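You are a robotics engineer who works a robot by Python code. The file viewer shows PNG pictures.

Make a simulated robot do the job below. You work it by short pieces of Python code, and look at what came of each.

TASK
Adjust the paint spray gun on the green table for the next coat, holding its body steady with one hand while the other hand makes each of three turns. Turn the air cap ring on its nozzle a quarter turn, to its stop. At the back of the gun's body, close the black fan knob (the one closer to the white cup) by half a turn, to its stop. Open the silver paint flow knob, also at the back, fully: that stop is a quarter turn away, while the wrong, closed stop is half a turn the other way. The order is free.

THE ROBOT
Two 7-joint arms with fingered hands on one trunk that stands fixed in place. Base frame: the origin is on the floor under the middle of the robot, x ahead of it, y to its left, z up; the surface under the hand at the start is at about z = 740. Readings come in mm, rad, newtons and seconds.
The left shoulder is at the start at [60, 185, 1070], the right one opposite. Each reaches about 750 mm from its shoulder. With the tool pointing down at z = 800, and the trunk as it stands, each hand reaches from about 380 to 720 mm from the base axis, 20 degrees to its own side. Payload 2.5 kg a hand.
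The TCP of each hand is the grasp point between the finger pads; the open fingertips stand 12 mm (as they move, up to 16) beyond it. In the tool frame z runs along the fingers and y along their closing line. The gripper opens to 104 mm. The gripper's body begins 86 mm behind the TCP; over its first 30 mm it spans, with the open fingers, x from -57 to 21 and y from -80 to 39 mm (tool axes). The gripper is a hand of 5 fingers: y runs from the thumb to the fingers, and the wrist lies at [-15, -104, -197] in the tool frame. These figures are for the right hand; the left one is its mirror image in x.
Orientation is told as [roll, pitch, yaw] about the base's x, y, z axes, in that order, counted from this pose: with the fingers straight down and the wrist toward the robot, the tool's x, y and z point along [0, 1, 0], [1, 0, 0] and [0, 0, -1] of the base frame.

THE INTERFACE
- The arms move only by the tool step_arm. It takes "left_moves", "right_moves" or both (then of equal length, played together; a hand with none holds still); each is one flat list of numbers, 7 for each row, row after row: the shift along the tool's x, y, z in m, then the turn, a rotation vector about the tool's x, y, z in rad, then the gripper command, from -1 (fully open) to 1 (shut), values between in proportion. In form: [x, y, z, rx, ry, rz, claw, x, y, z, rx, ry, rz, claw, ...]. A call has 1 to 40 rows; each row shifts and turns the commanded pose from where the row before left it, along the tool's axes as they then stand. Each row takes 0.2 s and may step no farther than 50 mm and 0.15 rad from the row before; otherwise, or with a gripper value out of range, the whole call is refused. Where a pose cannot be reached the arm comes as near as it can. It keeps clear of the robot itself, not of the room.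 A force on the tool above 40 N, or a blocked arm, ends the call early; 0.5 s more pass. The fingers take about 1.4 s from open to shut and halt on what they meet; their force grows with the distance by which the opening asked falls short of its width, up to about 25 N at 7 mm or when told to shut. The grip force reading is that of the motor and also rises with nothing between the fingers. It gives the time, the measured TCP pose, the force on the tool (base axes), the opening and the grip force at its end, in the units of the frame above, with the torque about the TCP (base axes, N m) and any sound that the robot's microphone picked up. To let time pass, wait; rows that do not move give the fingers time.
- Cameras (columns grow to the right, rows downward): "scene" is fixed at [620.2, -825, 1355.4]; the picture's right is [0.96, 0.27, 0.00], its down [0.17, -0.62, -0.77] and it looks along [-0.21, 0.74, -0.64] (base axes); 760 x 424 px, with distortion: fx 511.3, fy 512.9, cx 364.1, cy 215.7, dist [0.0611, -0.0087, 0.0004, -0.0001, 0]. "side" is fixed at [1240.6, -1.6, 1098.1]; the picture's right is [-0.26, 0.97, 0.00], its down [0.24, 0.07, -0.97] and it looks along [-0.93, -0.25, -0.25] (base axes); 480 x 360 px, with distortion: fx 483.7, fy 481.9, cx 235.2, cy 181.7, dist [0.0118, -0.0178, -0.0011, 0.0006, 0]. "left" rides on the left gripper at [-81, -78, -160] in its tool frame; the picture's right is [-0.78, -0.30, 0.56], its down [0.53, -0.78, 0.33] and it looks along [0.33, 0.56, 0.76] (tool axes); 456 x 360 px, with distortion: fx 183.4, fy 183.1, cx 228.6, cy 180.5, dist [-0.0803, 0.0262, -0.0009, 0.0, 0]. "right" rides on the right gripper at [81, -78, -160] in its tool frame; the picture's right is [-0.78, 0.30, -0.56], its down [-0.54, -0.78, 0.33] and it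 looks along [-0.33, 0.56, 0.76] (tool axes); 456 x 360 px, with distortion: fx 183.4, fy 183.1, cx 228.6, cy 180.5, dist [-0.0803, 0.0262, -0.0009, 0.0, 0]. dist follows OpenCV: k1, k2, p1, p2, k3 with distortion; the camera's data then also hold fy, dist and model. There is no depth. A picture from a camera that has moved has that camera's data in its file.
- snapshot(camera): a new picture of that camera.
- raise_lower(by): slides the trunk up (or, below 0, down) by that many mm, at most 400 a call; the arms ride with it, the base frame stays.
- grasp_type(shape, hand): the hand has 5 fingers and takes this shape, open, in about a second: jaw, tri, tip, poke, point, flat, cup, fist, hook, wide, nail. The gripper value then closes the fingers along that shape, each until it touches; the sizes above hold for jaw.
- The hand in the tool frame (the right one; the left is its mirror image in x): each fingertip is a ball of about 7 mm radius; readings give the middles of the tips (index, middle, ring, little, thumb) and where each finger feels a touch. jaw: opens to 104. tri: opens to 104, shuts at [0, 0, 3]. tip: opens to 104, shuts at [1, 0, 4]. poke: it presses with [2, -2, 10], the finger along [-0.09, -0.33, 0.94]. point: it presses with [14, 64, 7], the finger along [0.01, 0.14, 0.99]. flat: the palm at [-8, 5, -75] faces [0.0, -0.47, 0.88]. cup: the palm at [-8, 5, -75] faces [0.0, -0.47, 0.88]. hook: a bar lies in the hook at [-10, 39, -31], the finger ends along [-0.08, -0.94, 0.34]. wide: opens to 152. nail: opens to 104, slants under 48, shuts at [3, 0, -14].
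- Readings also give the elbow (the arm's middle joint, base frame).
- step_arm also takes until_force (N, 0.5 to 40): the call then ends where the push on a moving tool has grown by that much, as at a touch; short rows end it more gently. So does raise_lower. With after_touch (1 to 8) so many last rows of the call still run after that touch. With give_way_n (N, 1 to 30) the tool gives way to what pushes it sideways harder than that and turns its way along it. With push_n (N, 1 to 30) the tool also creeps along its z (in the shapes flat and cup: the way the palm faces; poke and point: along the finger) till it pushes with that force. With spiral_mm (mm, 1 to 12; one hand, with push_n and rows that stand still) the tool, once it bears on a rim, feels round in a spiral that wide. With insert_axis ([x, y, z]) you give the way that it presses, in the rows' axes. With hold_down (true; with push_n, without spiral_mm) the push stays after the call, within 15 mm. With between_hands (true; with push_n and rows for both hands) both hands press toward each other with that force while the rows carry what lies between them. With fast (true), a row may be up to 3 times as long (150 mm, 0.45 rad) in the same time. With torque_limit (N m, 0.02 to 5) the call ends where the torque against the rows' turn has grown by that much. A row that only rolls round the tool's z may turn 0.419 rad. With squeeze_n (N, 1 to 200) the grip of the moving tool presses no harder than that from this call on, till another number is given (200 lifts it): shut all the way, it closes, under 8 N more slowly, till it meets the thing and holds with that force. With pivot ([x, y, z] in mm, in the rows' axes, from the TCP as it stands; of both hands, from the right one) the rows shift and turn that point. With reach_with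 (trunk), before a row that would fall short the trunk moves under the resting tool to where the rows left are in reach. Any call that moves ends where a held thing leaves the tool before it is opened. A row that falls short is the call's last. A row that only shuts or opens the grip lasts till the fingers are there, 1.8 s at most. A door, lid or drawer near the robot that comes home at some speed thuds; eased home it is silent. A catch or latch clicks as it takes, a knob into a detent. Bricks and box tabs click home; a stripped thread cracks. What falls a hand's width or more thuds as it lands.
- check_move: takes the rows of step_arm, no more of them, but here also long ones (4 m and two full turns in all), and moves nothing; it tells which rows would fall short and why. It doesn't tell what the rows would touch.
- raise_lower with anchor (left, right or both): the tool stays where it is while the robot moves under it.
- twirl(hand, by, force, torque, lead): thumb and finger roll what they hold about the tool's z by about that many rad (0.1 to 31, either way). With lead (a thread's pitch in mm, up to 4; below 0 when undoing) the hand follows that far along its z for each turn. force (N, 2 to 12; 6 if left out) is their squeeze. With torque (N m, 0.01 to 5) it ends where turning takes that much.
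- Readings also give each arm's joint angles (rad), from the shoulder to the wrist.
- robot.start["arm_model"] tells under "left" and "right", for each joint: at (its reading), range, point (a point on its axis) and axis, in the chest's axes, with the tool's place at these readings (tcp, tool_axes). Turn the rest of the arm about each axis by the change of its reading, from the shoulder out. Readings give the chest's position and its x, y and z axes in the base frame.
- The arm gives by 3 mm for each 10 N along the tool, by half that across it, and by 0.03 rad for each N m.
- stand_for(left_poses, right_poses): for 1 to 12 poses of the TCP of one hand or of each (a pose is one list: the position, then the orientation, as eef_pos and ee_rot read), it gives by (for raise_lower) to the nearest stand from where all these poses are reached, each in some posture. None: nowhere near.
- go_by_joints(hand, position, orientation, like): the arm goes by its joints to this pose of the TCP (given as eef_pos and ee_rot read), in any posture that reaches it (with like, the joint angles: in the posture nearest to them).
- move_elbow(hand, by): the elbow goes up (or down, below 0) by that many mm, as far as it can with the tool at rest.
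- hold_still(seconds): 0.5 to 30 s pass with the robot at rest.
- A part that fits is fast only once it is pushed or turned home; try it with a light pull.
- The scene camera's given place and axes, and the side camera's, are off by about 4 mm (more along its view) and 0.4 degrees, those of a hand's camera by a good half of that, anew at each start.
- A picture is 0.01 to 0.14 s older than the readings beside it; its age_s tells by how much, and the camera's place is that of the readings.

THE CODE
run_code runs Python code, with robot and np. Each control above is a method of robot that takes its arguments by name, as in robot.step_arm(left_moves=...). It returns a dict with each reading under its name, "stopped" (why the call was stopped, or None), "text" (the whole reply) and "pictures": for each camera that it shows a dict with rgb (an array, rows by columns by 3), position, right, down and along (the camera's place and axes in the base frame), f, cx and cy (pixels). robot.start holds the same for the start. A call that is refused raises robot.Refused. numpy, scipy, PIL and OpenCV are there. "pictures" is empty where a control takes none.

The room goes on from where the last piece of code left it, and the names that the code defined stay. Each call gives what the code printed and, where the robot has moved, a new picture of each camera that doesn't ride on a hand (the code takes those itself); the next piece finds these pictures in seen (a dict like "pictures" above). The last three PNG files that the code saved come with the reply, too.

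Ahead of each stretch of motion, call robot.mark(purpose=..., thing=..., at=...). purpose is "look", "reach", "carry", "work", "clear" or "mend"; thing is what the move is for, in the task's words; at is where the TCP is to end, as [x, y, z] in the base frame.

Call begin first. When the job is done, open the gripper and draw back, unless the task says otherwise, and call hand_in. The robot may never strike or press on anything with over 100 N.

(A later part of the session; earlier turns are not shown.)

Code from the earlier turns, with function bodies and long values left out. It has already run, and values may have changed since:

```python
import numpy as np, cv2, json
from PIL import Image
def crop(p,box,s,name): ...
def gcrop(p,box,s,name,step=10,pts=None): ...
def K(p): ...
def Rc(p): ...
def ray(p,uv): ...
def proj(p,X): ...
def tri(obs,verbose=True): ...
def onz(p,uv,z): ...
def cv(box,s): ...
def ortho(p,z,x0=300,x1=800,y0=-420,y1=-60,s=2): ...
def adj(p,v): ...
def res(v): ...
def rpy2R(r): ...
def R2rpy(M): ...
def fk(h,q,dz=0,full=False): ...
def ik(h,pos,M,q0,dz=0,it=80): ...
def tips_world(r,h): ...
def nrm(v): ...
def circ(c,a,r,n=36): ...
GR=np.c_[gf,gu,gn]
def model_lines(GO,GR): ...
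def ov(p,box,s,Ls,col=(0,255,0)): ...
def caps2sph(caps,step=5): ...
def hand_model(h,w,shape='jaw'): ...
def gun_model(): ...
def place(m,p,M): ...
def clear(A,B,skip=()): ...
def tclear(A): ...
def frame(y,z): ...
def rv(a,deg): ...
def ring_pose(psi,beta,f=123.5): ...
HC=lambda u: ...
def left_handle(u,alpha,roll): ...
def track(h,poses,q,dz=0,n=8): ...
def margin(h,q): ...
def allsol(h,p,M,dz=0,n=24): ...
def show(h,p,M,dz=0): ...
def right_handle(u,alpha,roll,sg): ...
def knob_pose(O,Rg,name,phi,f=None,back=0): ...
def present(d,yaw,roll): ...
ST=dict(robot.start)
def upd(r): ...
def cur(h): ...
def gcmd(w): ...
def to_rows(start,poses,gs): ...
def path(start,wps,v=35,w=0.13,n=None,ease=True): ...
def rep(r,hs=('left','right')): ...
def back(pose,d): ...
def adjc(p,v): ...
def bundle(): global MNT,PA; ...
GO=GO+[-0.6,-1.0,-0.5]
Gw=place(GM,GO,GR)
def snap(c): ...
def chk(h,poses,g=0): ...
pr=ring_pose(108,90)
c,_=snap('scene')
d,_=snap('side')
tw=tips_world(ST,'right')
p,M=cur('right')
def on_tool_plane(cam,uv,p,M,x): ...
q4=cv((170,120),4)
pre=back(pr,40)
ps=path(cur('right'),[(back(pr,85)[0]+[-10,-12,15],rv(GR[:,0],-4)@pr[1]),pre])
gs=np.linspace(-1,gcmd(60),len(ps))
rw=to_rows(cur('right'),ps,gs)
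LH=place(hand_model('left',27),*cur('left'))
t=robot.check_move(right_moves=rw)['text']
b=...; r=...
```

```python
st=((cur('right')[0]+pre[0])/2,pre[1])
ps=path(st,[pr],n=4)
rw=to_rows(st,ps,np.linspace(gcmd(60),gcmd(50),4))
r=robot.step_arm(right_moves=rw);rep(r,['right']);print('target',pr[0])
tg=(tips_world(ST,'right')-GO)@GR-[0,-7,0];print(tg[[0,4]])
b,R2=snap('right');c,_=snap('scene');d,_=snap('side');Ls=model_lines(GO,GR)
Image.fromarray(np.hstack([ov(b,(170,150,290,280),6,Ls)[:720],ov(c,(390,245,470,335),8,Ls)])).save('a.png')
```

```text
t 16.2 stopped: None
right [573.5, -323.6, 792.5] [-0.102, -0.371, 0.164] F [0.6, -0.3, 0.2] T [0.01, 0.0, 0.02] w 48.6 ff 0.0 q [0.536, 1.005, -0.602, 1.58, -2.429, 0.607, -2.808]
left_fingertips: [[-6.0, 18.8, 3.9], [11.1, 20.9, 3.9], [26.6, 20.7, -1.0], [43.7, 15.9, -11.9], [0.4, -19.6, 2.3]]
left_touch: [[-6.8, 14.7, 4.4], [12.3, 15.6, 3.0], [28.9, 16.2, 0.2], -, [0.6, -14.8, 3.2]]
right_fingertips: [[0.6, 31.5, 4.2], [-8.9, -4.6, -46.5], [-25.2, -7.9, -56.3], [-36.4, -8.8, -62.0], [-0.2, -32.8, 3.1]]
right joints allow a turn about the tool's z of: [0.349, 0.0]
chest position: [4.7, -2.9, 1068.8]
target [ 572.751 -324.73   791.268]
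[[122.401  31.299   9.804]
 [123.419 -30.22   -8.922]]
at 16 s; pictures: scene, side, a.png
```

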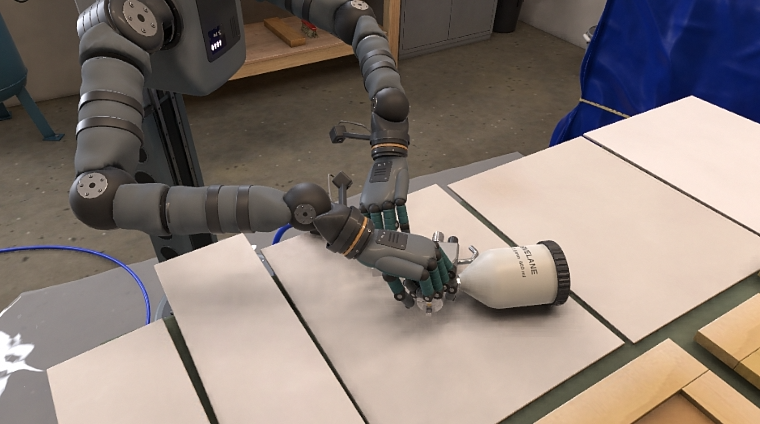

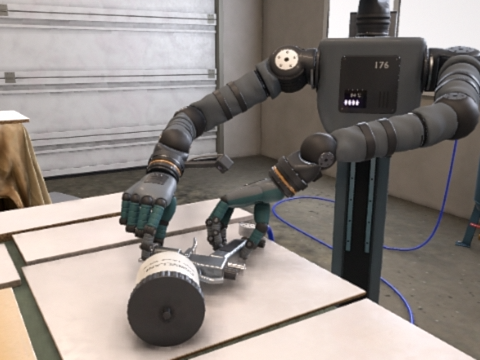

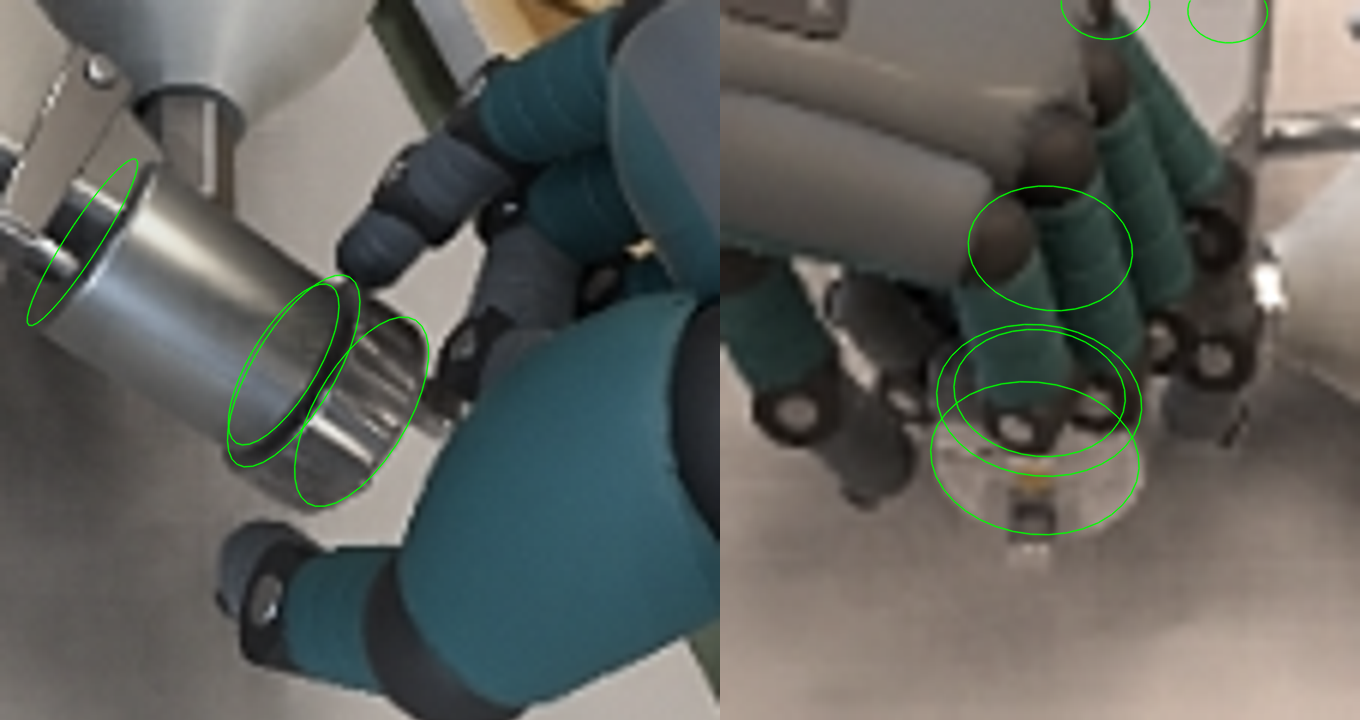

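```python
robot.mark(purpose='work',thing='the air cap ring: a quarter turn',at=ring_pose(76,90)[0].round(1).tolist())
r=robot.step_arm(right_moves=[0,0,0,0,0,0,1],squeeze_n=18);rep(r)
tg=(tips_world(ST,'right')-GO)@GR-[0,-7,0];print(tg[[0,4]])
def psi_now():
    z=-cur('right')[1][:,2]@GR;return np.degrees(np.arctan2(z[2],z[1]))
print(psi_now(),GR[:,0]@cur('right')[1])
```

```text
t 17.7 stopped: None
left [485.9, -210.3, 773.2] [0.354, -0.14, -1.696] F [-0.4, 0.1, -0.7] T [0.03, -0.02, -0.11] w 22.7 ff 24.8 q [1.306, -0.07, -1.639, 1.026, 1.641, -0.564, -0.84]
right [573.3, -323.5, 792.7] [-0.1, -0.371, 0.164] F [-0.9, 1.0, -0.1] T [0.0, 0.05, -0.01] w 34.0 ff 18.5 q [0.536, 1.005, -0.6, 1.581, -2.431, 0.609, -2.805]
left_mean force: [-0.75, -0.23, 0.11]
left_fingertips: [[-6.0, 18.8, 3.9], [11.1, 20.9, 3.9], [26.6, 20.7, -1.0], [43.7, 15.9, -11.9], [0.4, -19.6, 2.3]]
left_touch: [[-6.4, 15.2, 4.0], [12.3, 15.3, 3.3], [28.2, 16.3, 0.0], -, [-0.4, -15.9, 3.7]]
right_mean force: [-0.05, -0.07, 0.09]
right_fingertips: [[-0.2, 23.6, 3.8], [-8.9, -3.7, -52.1], [-24.6, -6.8, -60.1], [-36.1, -6.4, -66.5], [-0.4, -23.8, 2.7]]
right_touch: [[1.9, 19.9, 3.1], -, -, -, [0.5, -18.1, 3.3]]
right joints allow a turn about the tool's z of: [0.349, 0.0]
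chest position: [4.6, -2.9, 1068.8]
[[123.112  23.488   7.98 ]
 [123.473 -21.952  -5.551]]
107.91435906956183 [-1.    -0.003  0.004]
at 18 s; pictures: scene, side
```

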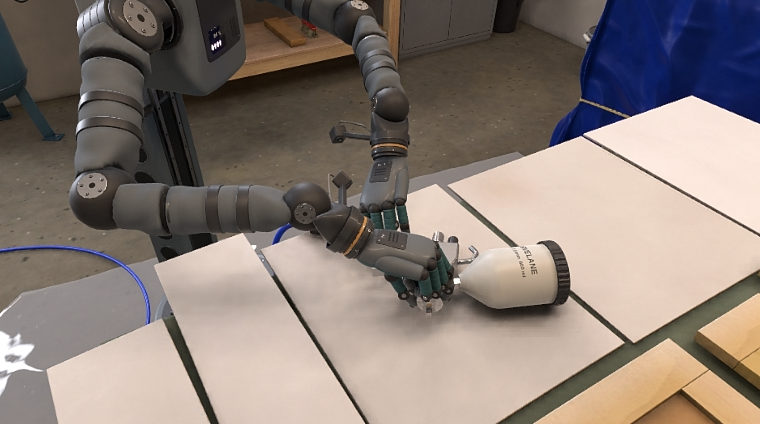

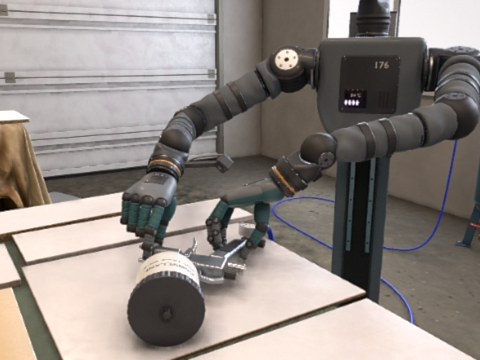

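```python
def turn_x(steps,lim):
    rw=[]
    for s in steps: rw+=[0,0,0,float(s),0,0,1]
    r=robot.step_arm(right_moves=rw,pivot=[0,0,3.3],torque_limit=lim);rep(r)
    print('psi',psi_now(),'torque about f',np.array(r['right_torque'])@GR[:,0])
    return r
def look_ring():
    b,_=snap('right');c,_=snap('scene');d,_=snap('side');Ls=model_lines(GO,GR)
    Image.fromarray(np.hstack([ov(b,(170,150,290,270),6,Ls[4:]),ov(c,(390,245,470,335),8,[]),ov(d,(120,210,180,290),9,[])])).save('a.png')
r=turn_x([0.02,0.02,0.03,0.03,0.04],0.2);look_ring()
```

```text
t 19.6 stopped: stopped in row 5 (right hand): the torque grew by the amount asked; the commanded pose is now the measured one
left [486.0, -210.3, 773.2] [0.354, -0.14, -1.696] F [-0.8, -0.6, 0.5] T [0.05, -0.02, -0.13] w 22.8 ff 24.7 q [1.306, -0.072, -1.639, 1.025, 1.641, -0.564, -0.84]
right [573.7, -324.1, 792.9] [-0.086, -0.261, 0.153] F [-0.7, 0.9, -0.2] T [0.07, -0.12, -0.01] w 31.7 ff 18.4 q [0.702, 1.011, -0.74, 1.527, -2.307, 0.723, -2.847]
left_fingertips: [[-6.0, 18.8, 3.9], [11.1, 20.9, 3.9], [26.6, 20.7, -1.0], [43.7, 15.9, -11.9], [0.4, -19.6, 2.3]]
left_touch: [[-6.3, 14.9, 3.3], [12.1, 15.8, 3.9], [28.0, 16.1, 0.2], -, [-0.1, -14.6, 3.0]]
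right_fingertips: [[-0.1, 22.5, 3.5], [-9.4, -1.6, -59.0], [-26.0, -4.0, -65.6], [-36.6, -4.9, -71.4], [-0.2, -24.1, 3.0]]
right_touch: [[0.3, 18.8, 2.4], -, -, -, [0.5, -18.6, 2.9]]
right joints allow a turn about the tool's z of: [2.443, 0.0]
chest position: [4.7, -2.8, 1069.0]
stopped in row 5 (right hand): the torque grew by the amount asked; the commanded pose is now the measured one
psi 101.58140728229223 torque about f 0.12646079695404408
at 20 s; pictures: scene, side, a.png
```

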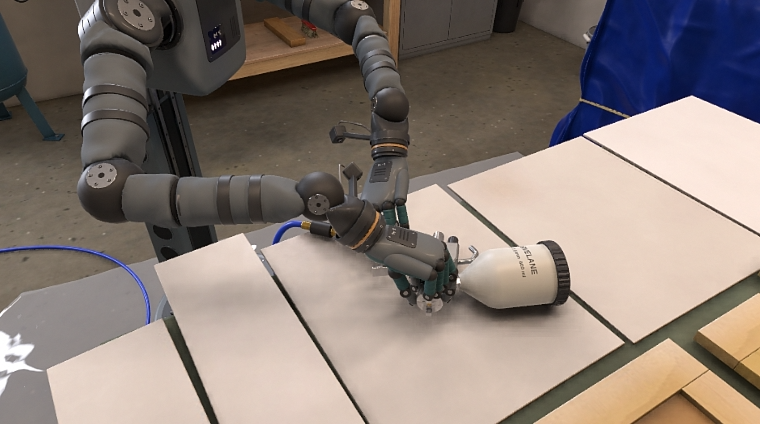

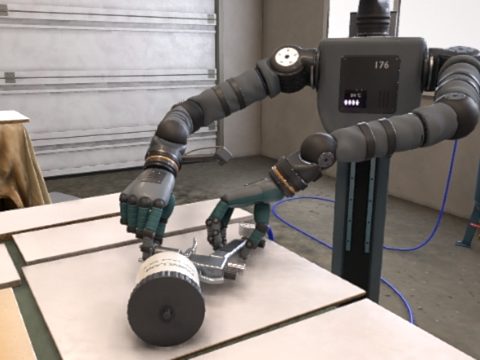

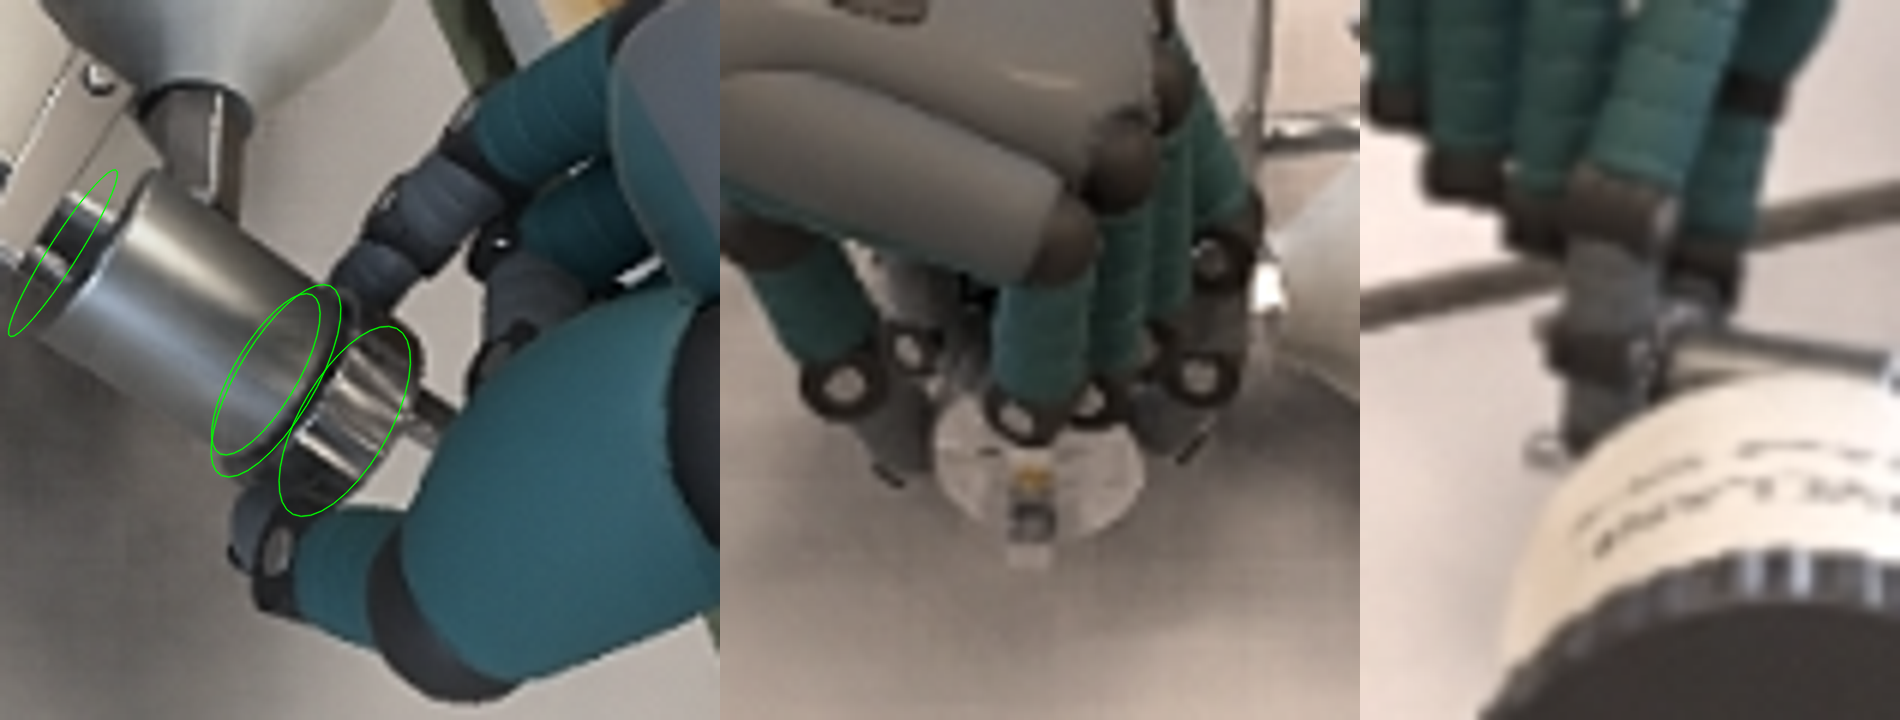

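```python
robot.mark(purpose='work',thing='the air cap ring: a quarter turn',at=ring_pose(138,90)[0].round(1).tolist())
r=turn_x([-0.04,-0.06,-0.06,-0.05,-0.05,-0.05,-0.05],0.36);look_ring()
```

```text
t 21.5 stopped: None
left [486.0, -210.2, 773.2] [0.354, -0.138, -1.698] F [0.1, -2.2, 0.0] T [0.01, 0.0, -0.11] w 22.8 ff 24.8 q [1.304, -0.072, -1.635, 1.021, 1.646, -0.569, -0.85]
right [571.7, -323.3, 791.8] [-0.105, -0.612, 0.191] F [-2.0, 1.7, -0.3] T [0.01, 0.03, -0.02] w 32.1 ff 17.8 q [0.298, 0.986, -0.457, 1.597, -2.737, 0.284, -2.597]
left_fingertips: [[-6.0, 18.8, 3.9], [11.1, 20.9, 3.9], [26.6, 20.7, -1.0], [43.7, 15.9, -11.9], [0.4, -19.6, 2.3]]
left_touch: [[-6.2, 14.6, 4.0], [11.8, 16.5, 2.6], [28.1, 16.5, -0.5], -, [-0.4, -15.5, 2.5]]
right_fingertips: [[-0.1, 22.5, 3.5], [-9.4, -1.6, -59.0], [-26.0, -4.0, -65.6], [-36.6, -4.9, -71.4], [-0.2, -24.1, 3.0]]
right_touch: [[0.8, 19.2, 2.8], -, -, -, [0.2, -19.0, 2.4]]
right joints allow a turn about the tool's z of: [0.349, -0.175]
chest position: [4.4, -3.2, 1069.0]
psi 121.78771546706501 torque about f -0.03015734420758071
at 21 s; pictures: scene, side, a.png
```

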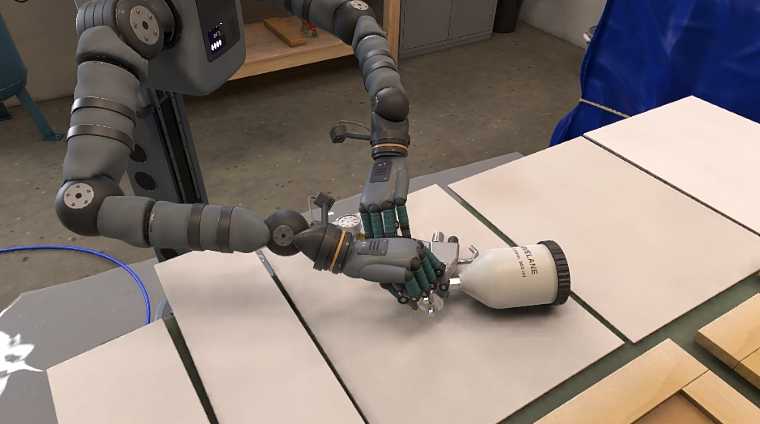

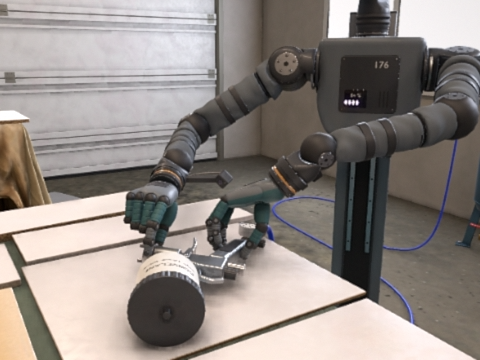

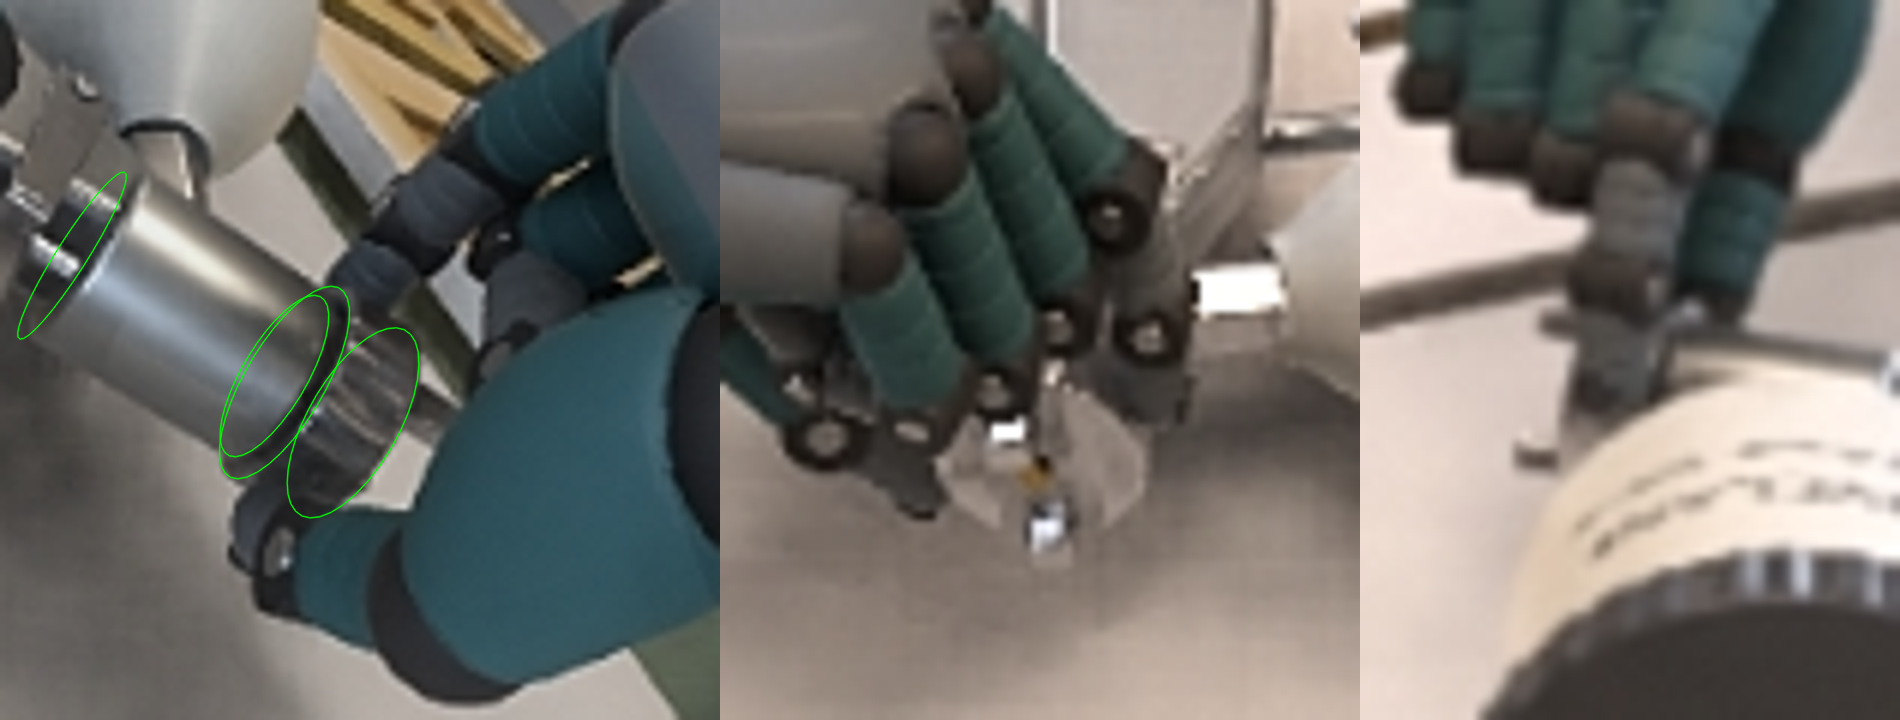

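```python
LH=place(hand_model('left',27),*cur('left'))
H=place(hand_model('right',50,'tip'),*ring_pose(141,90));print(clear(H,LH)[:2],clear(H,Gw),tclear(H))
r=turn_x([-0.05,-0.065,-0.065,-0.06,-0.05,-0.04],0.2);print(ST['right_elbow']);look_ring()
```

```text
[('f0', (50, 'cam')), ('palm', (52, 'cam'))] [('ring', (6, 'thumb')), ('barrel', (14, 'f0')), ('horn', (14, 'thumb')), ('cup', (27, 'f0'))] (11, 'thumb')
t 23.0 stopped: None
left [486.1, -210.1, 773.2] [0.354, -0.138, -1.698] F [1.1, -3.0, -0.2] T [0.03, 0.0, -0.08] w 22.8 ff 25.2 q [1.304, -0.073, -1.635, 1.019, 1.646, -0.569, -0.85]
right [571.6, -322.8, 791.6] [-0.146, -0.938, 0.247] F [-1.1, 1.9, -0.1] T [0.01, 0.02, -0.02] w 30.9 ff 17.8 q [0.093, 0.731, -0.183, 1.457, -2.882, -0.152, -2.752]
left_fingertips: [[-6.0, 18.8, 3.9], [11.1, 20.9, 3.9], [26.6, 20.7, -1.0], [43.7, 15.9, -11.9], [0.4, -19.6, 2.3]]
left_touch: [[-6.2, 15.6, 3.6], [12.6, 16.1, 2.5], [27.7, 15.3, -0.4], -, [0.1, -15.0, 3.7]]
right_fingertips: [[-0.1, 22.0, 4.1], [-9.4, -1.6, -59.0], [-26.0, -4.0, -65.6], [-36.6, -4.9, -71.4], [-0.8, -23.4, 3.3]]
right_touch: [[-0.3, 19.2, 2.9], -, -, -, [-1.4, -19.4, 3.6]]
right joints allow a turn about the tool's z of: [0.698, -1.047]
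chest position: [4.3, -2.9, 1069.0]
psi 140.60159074745314 torque about f -0.0202749375485128
[99.2, -363.1, 866.4]
at 23 s; pictures: scene, side, a.png
```

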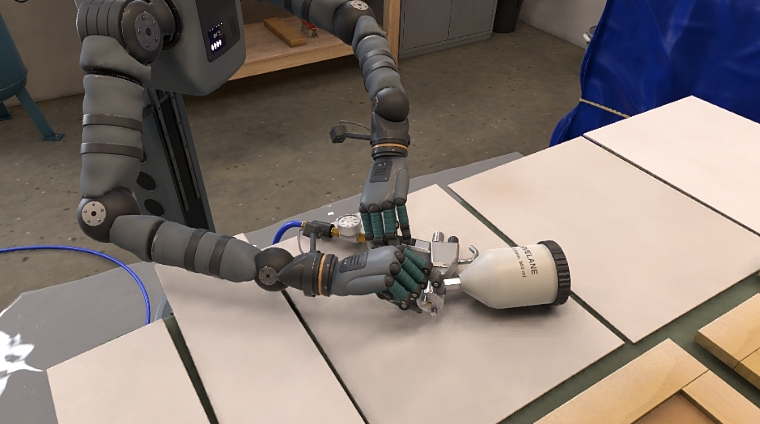

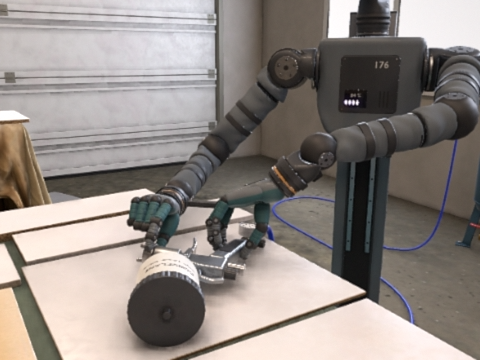

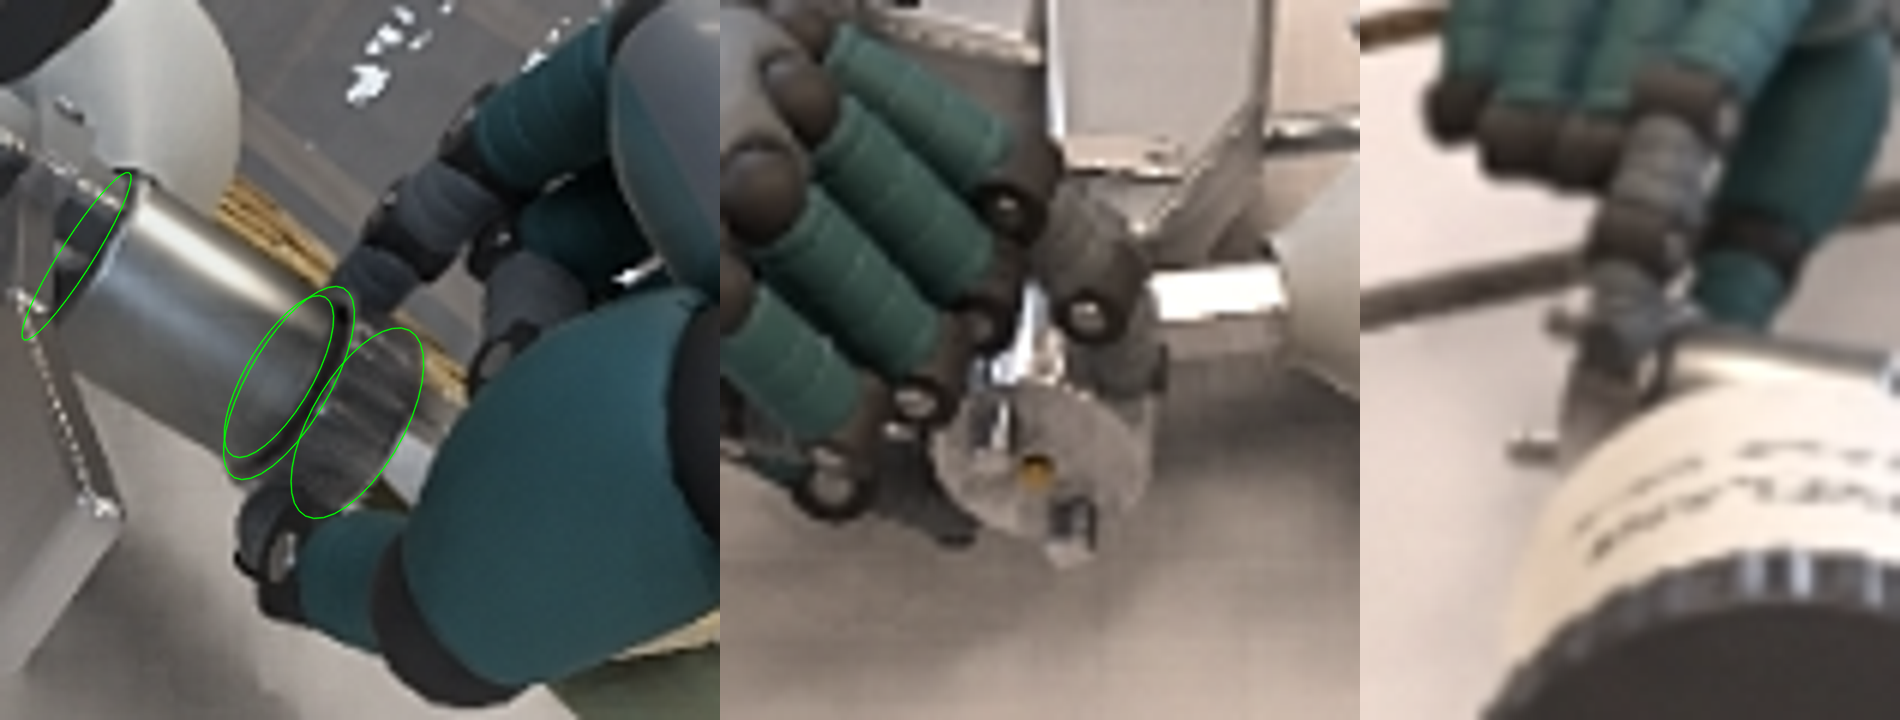

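```python
tgt=ring_pose(77,90)
st=cur('right')
n=10;t=np.linspace(0,1,n+1)[1:];t=0.6*t+0.4*(3*t**2-2*t**3)
ps=[st]+[ring_pose(140.6+(77-140.6)*a,90) for a in t]
off=np.array([-0.3,0.5,0.8]);ps=[ps[0]]+[(p+off,M) for p,M in ps[1:]]
rw=to_rows(st,ps,[gcmd(50)]*len(ps));print(np.array(rw).reshape(-1,7).round(4))
tx=robot.check_move(right_moves=rw)['text'];print(tx)
if tx.startswith('every row'):
    robot.mark(purpose='work',thing='the air cap ring: new grip for the second stroke',at=tgt[0].round(1).tolist())
    r=robot.step_arm(right_moves=rw);rep(r);print(psi_now(),((tips_world(ST,'right')-GO)@GR-[0,-7,0])[[0,4]]);look_ring()
```

```text
[[ 0.     0.     0.     0.     0.     0.     0.038]
 [-0.002 -0.001 -0.     0.079 -0.004  0.     0.038]
 [-0.     0.     0.     0.1    0.    -0.     0.038]
 [ 0.     0.     0.     0.116 -0.     0.     0.038]
 [-0.     0.     0.     0.127 -0.     0.     0.038]
 [-0.     0.     0.     0.132 -0.     0.     0.038]
 [ 0.     0.     0.     0.132  0.    -0.     0.038]
 [-0.     0.     0.     0.127 -0.     0.     0.038]
 [-0.     0.     0.     0.116  0.     0.     0.038]
 [ 0.     0.     0.     0.1   -0.     0.     0.038]
 [ 0.     0.     0.     0.079 -0.    -0.     0.038]]
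every row is in reach
right fingertips at the last pose, as now bent (base frame): [[594.0, -323.0, 784.0], [581.0, -328.0, 851.0], [583.0, -344.0, 859.0], [584.0, -354.0, 865.0], [549.0, -329.0, 793.0]]
t 26.5 stopped: None
left [485.9, -210.2, 773.2] [0.353, -0.137, -1.7] F [-0.2, -1.4, 0.1] T [0.06, 0.02, -0.12] w 22.1 ff 25.0 q [1.304, -0.072, -1.637, 1.023, 1.644, -0.567, -0.846]
right [572.6, -325.6, 791.2] [-0.091, 0.164, 0.112] F [0.1, 0.1, 0.3] T [0.0, 0.01, 0.02] w 49.9 ff 0.1 q [1.239, 0.84, -1.222, 1.133, -1.969, 1.093, -2.997]
left_fingertips: [[-6.0, 18.8, 3.9], [12.0, 20.2, 4.0], [26.6, 20.7, -1.0], [43.7, 15.9, -11.9], [0.4, -19.6, 2.3]]
left_touch: [[-5.0, 14.9, 4.4], [11.6, 16.6, 3.6], [26.7, 16.3, -0.5], -, [0.3, -15.3, 2.8]]
right_fingertips: [[0.2, 32.8, 4.2], [-8.4, -3.9, -46.7], [-24.5, -7.5, -54.9], [-37.9, -9.0, -61.9], [-0.4, -32.9, 3.0]]
right joints allow a turn about the tool's z of: [1.571, 0.0]
chest position: [4.8, -2.3, 1070.5]
77.12131954783825 [[124.617  29.844  -8.678]
 [125.265 -33.935   7.136]]
at 26 s; pictures: scene, side, a.png
```

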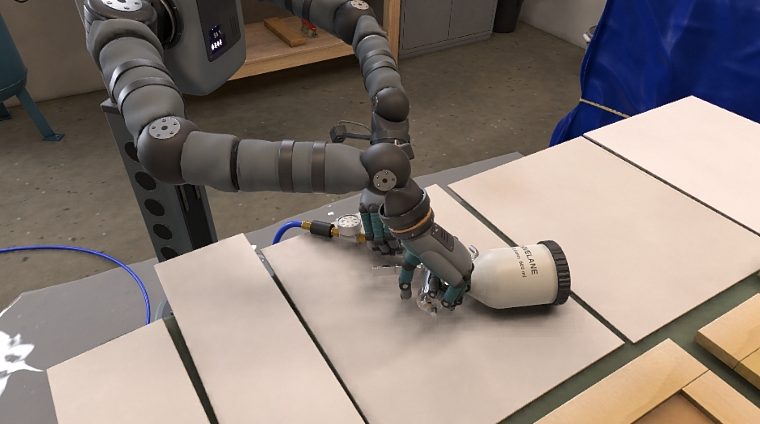

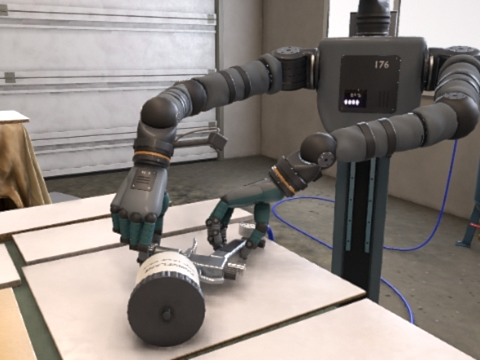

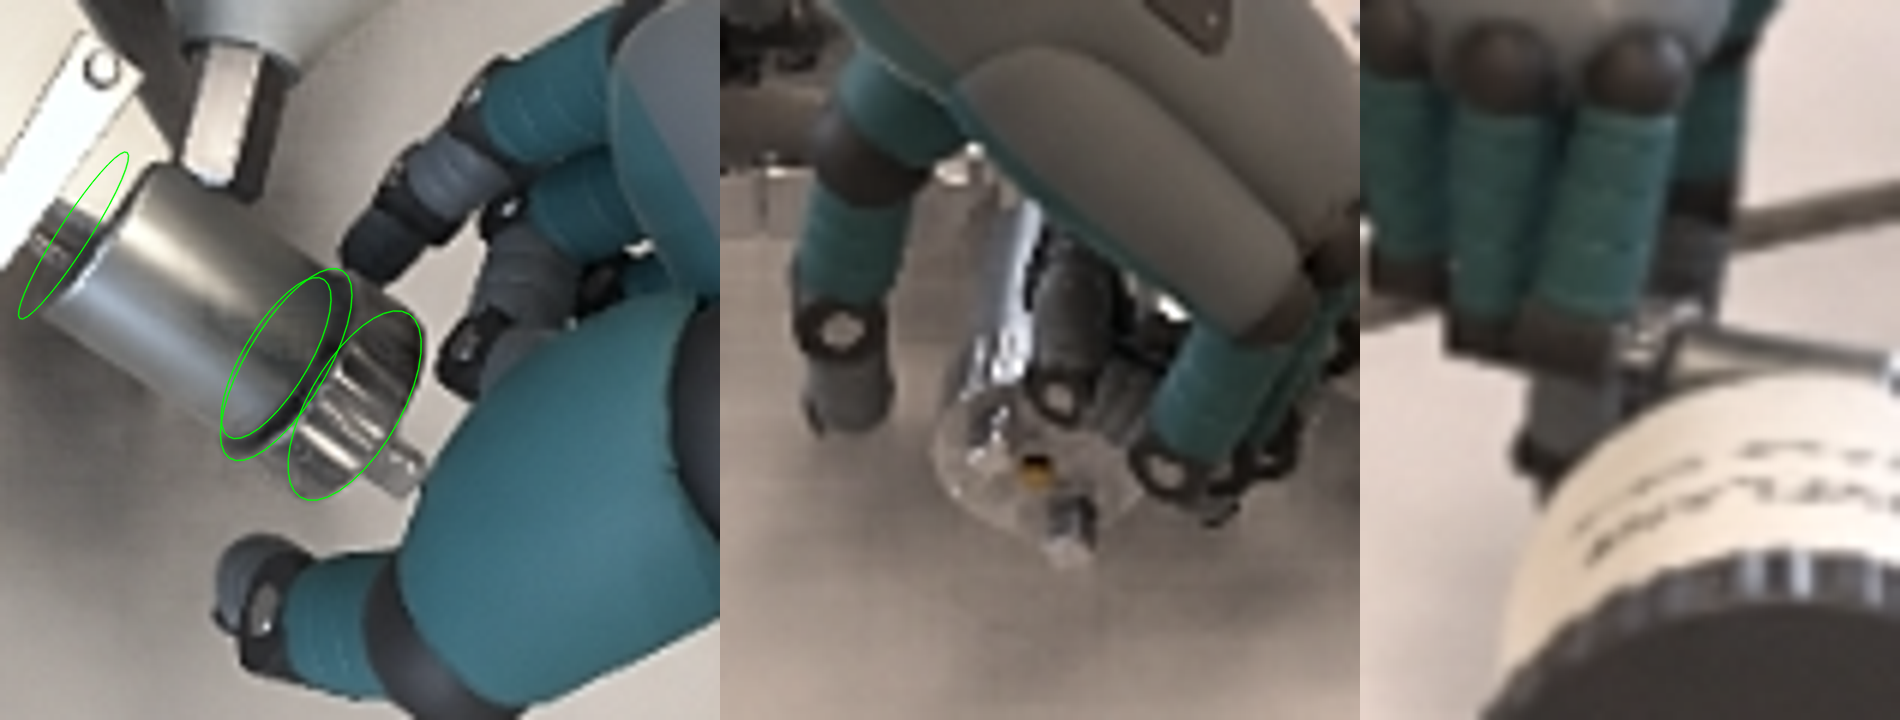

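```python
robot.mark(purpose='work',thing='the air cap ring: turn to its stop',at=ring_pose(135,90)[0].round(1).tolist())
r=robot.step_arm(right_moves=[0.0008,0.0018,-0.0004,0,0,0,gcmd(40), 0,0,0,0,0,0,1],squeeze_n=18);rep(r,['right'])
print(r['right_gripper_width'])
if 28<r['right_gripper_width']<39:
    r=turn_x([-0.05]+[-0.09]*8+[-0.06,-0.05]+[-0.035]*7,0.18);look_ring()
```

```text
t 27.9 stopped: None
right [575.0, -323.5, 793.2] [-0.091, 0.159, 0.114] F [0.6, -0.1, 0.0] T [-0.02, 0.01, 0.01] w 32.2 ff 17.8 q [1.239, 0.833, -1.22, 1.124, -1.972, 1.091, -2.998]
left_fingertips: [[-6.0, 18.8, 3.9], [12.0, 20.2, 4.0], [26.6, 20.7, -1.0], [43.7, 15.9, -11.9], [0.4, -19.6, 2.3]]
left_touch: [[-5.2, 15.2, 4.3], [11.6, 15.8, 4.2], [26.9, 15.8, -0.3], -, [0.6, -14.6, 3.1]]
right_fingertips: [[0.5, 22.1, 4.0], [-8.9, -4.2, -52.5], [-25.0, -6.2, -61.5], [-36.0, -7.4, -66.6], [0.5, -24.2, 2.9]]
right_touch: [[0.1, 18.8, 3.7], -, -, -, [0.0, -19.3, 2.3]]
right joints allow a turn about the tool's z of: [1.571, 0.0]
chest position: [4.8, -2.4, 1070.5]
32.2
t 31.7 stopped: stopped in row 17 (right hand): the torque grew by the amount asked; the commanded pose is now the measured one
left [484.1, -209.0, 773.5] [0.352, -0.138, -1.7] F [-0.3, -0.8, -0.8] T [0.1, -0.01, -0.08] w 21.7 ff 24.8 q [1.306, -0.072, -1.635, 1.021, 1.646, -0.571, -0.848]
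right [572.0, -325.1, 791.5] [-0.134, -0.848, 0.224] F [0.9, 1.1, 0.3] T [-0.04, 0.12, 0.02] w 31.3 ff 17.9 q [0.112, 0.789, -0.215, 1.513, -2.873, -0.016, -2.707]
left_fingertips: [[-6.0, 18.8, 3.9], [12.0, 20.2, 4.0], [26.6, 20.7, -1.0], [43.7, 15.9, -11.9], [0.4, -19.6, 2.3]]
left_touch: [[-4.9, 15.6, 4.4], [12.7, 16.5, 4.0], [27.6, 15.7, -0.4], -, [-0.6, -15.0, 2.7]]
right_fingertips: [[0.5, 22.1, 4.0], [-9.4, -1.6, -58.6], [-25.7, -4.6, -65.5], [-37.6, -5.2, -71.5], [-0.3, -22.8, 2.9]]
right_touch: [[0.0, 18.7, 3.6], -, -, -, [0.6, -17.9, 3.6]]
right joints allow a turn about the tool's z of: [0.524, -1.396]
chest position: [3.4, -3.3, 1069.5]
stopped in row 17 (right hand): the torque grew by the amount asked; the commanded pose is now the measured one
psi 135.38015735602406 torque about f -0.12182966913709221
at 32 s; pictures: scene, side, a.png
```

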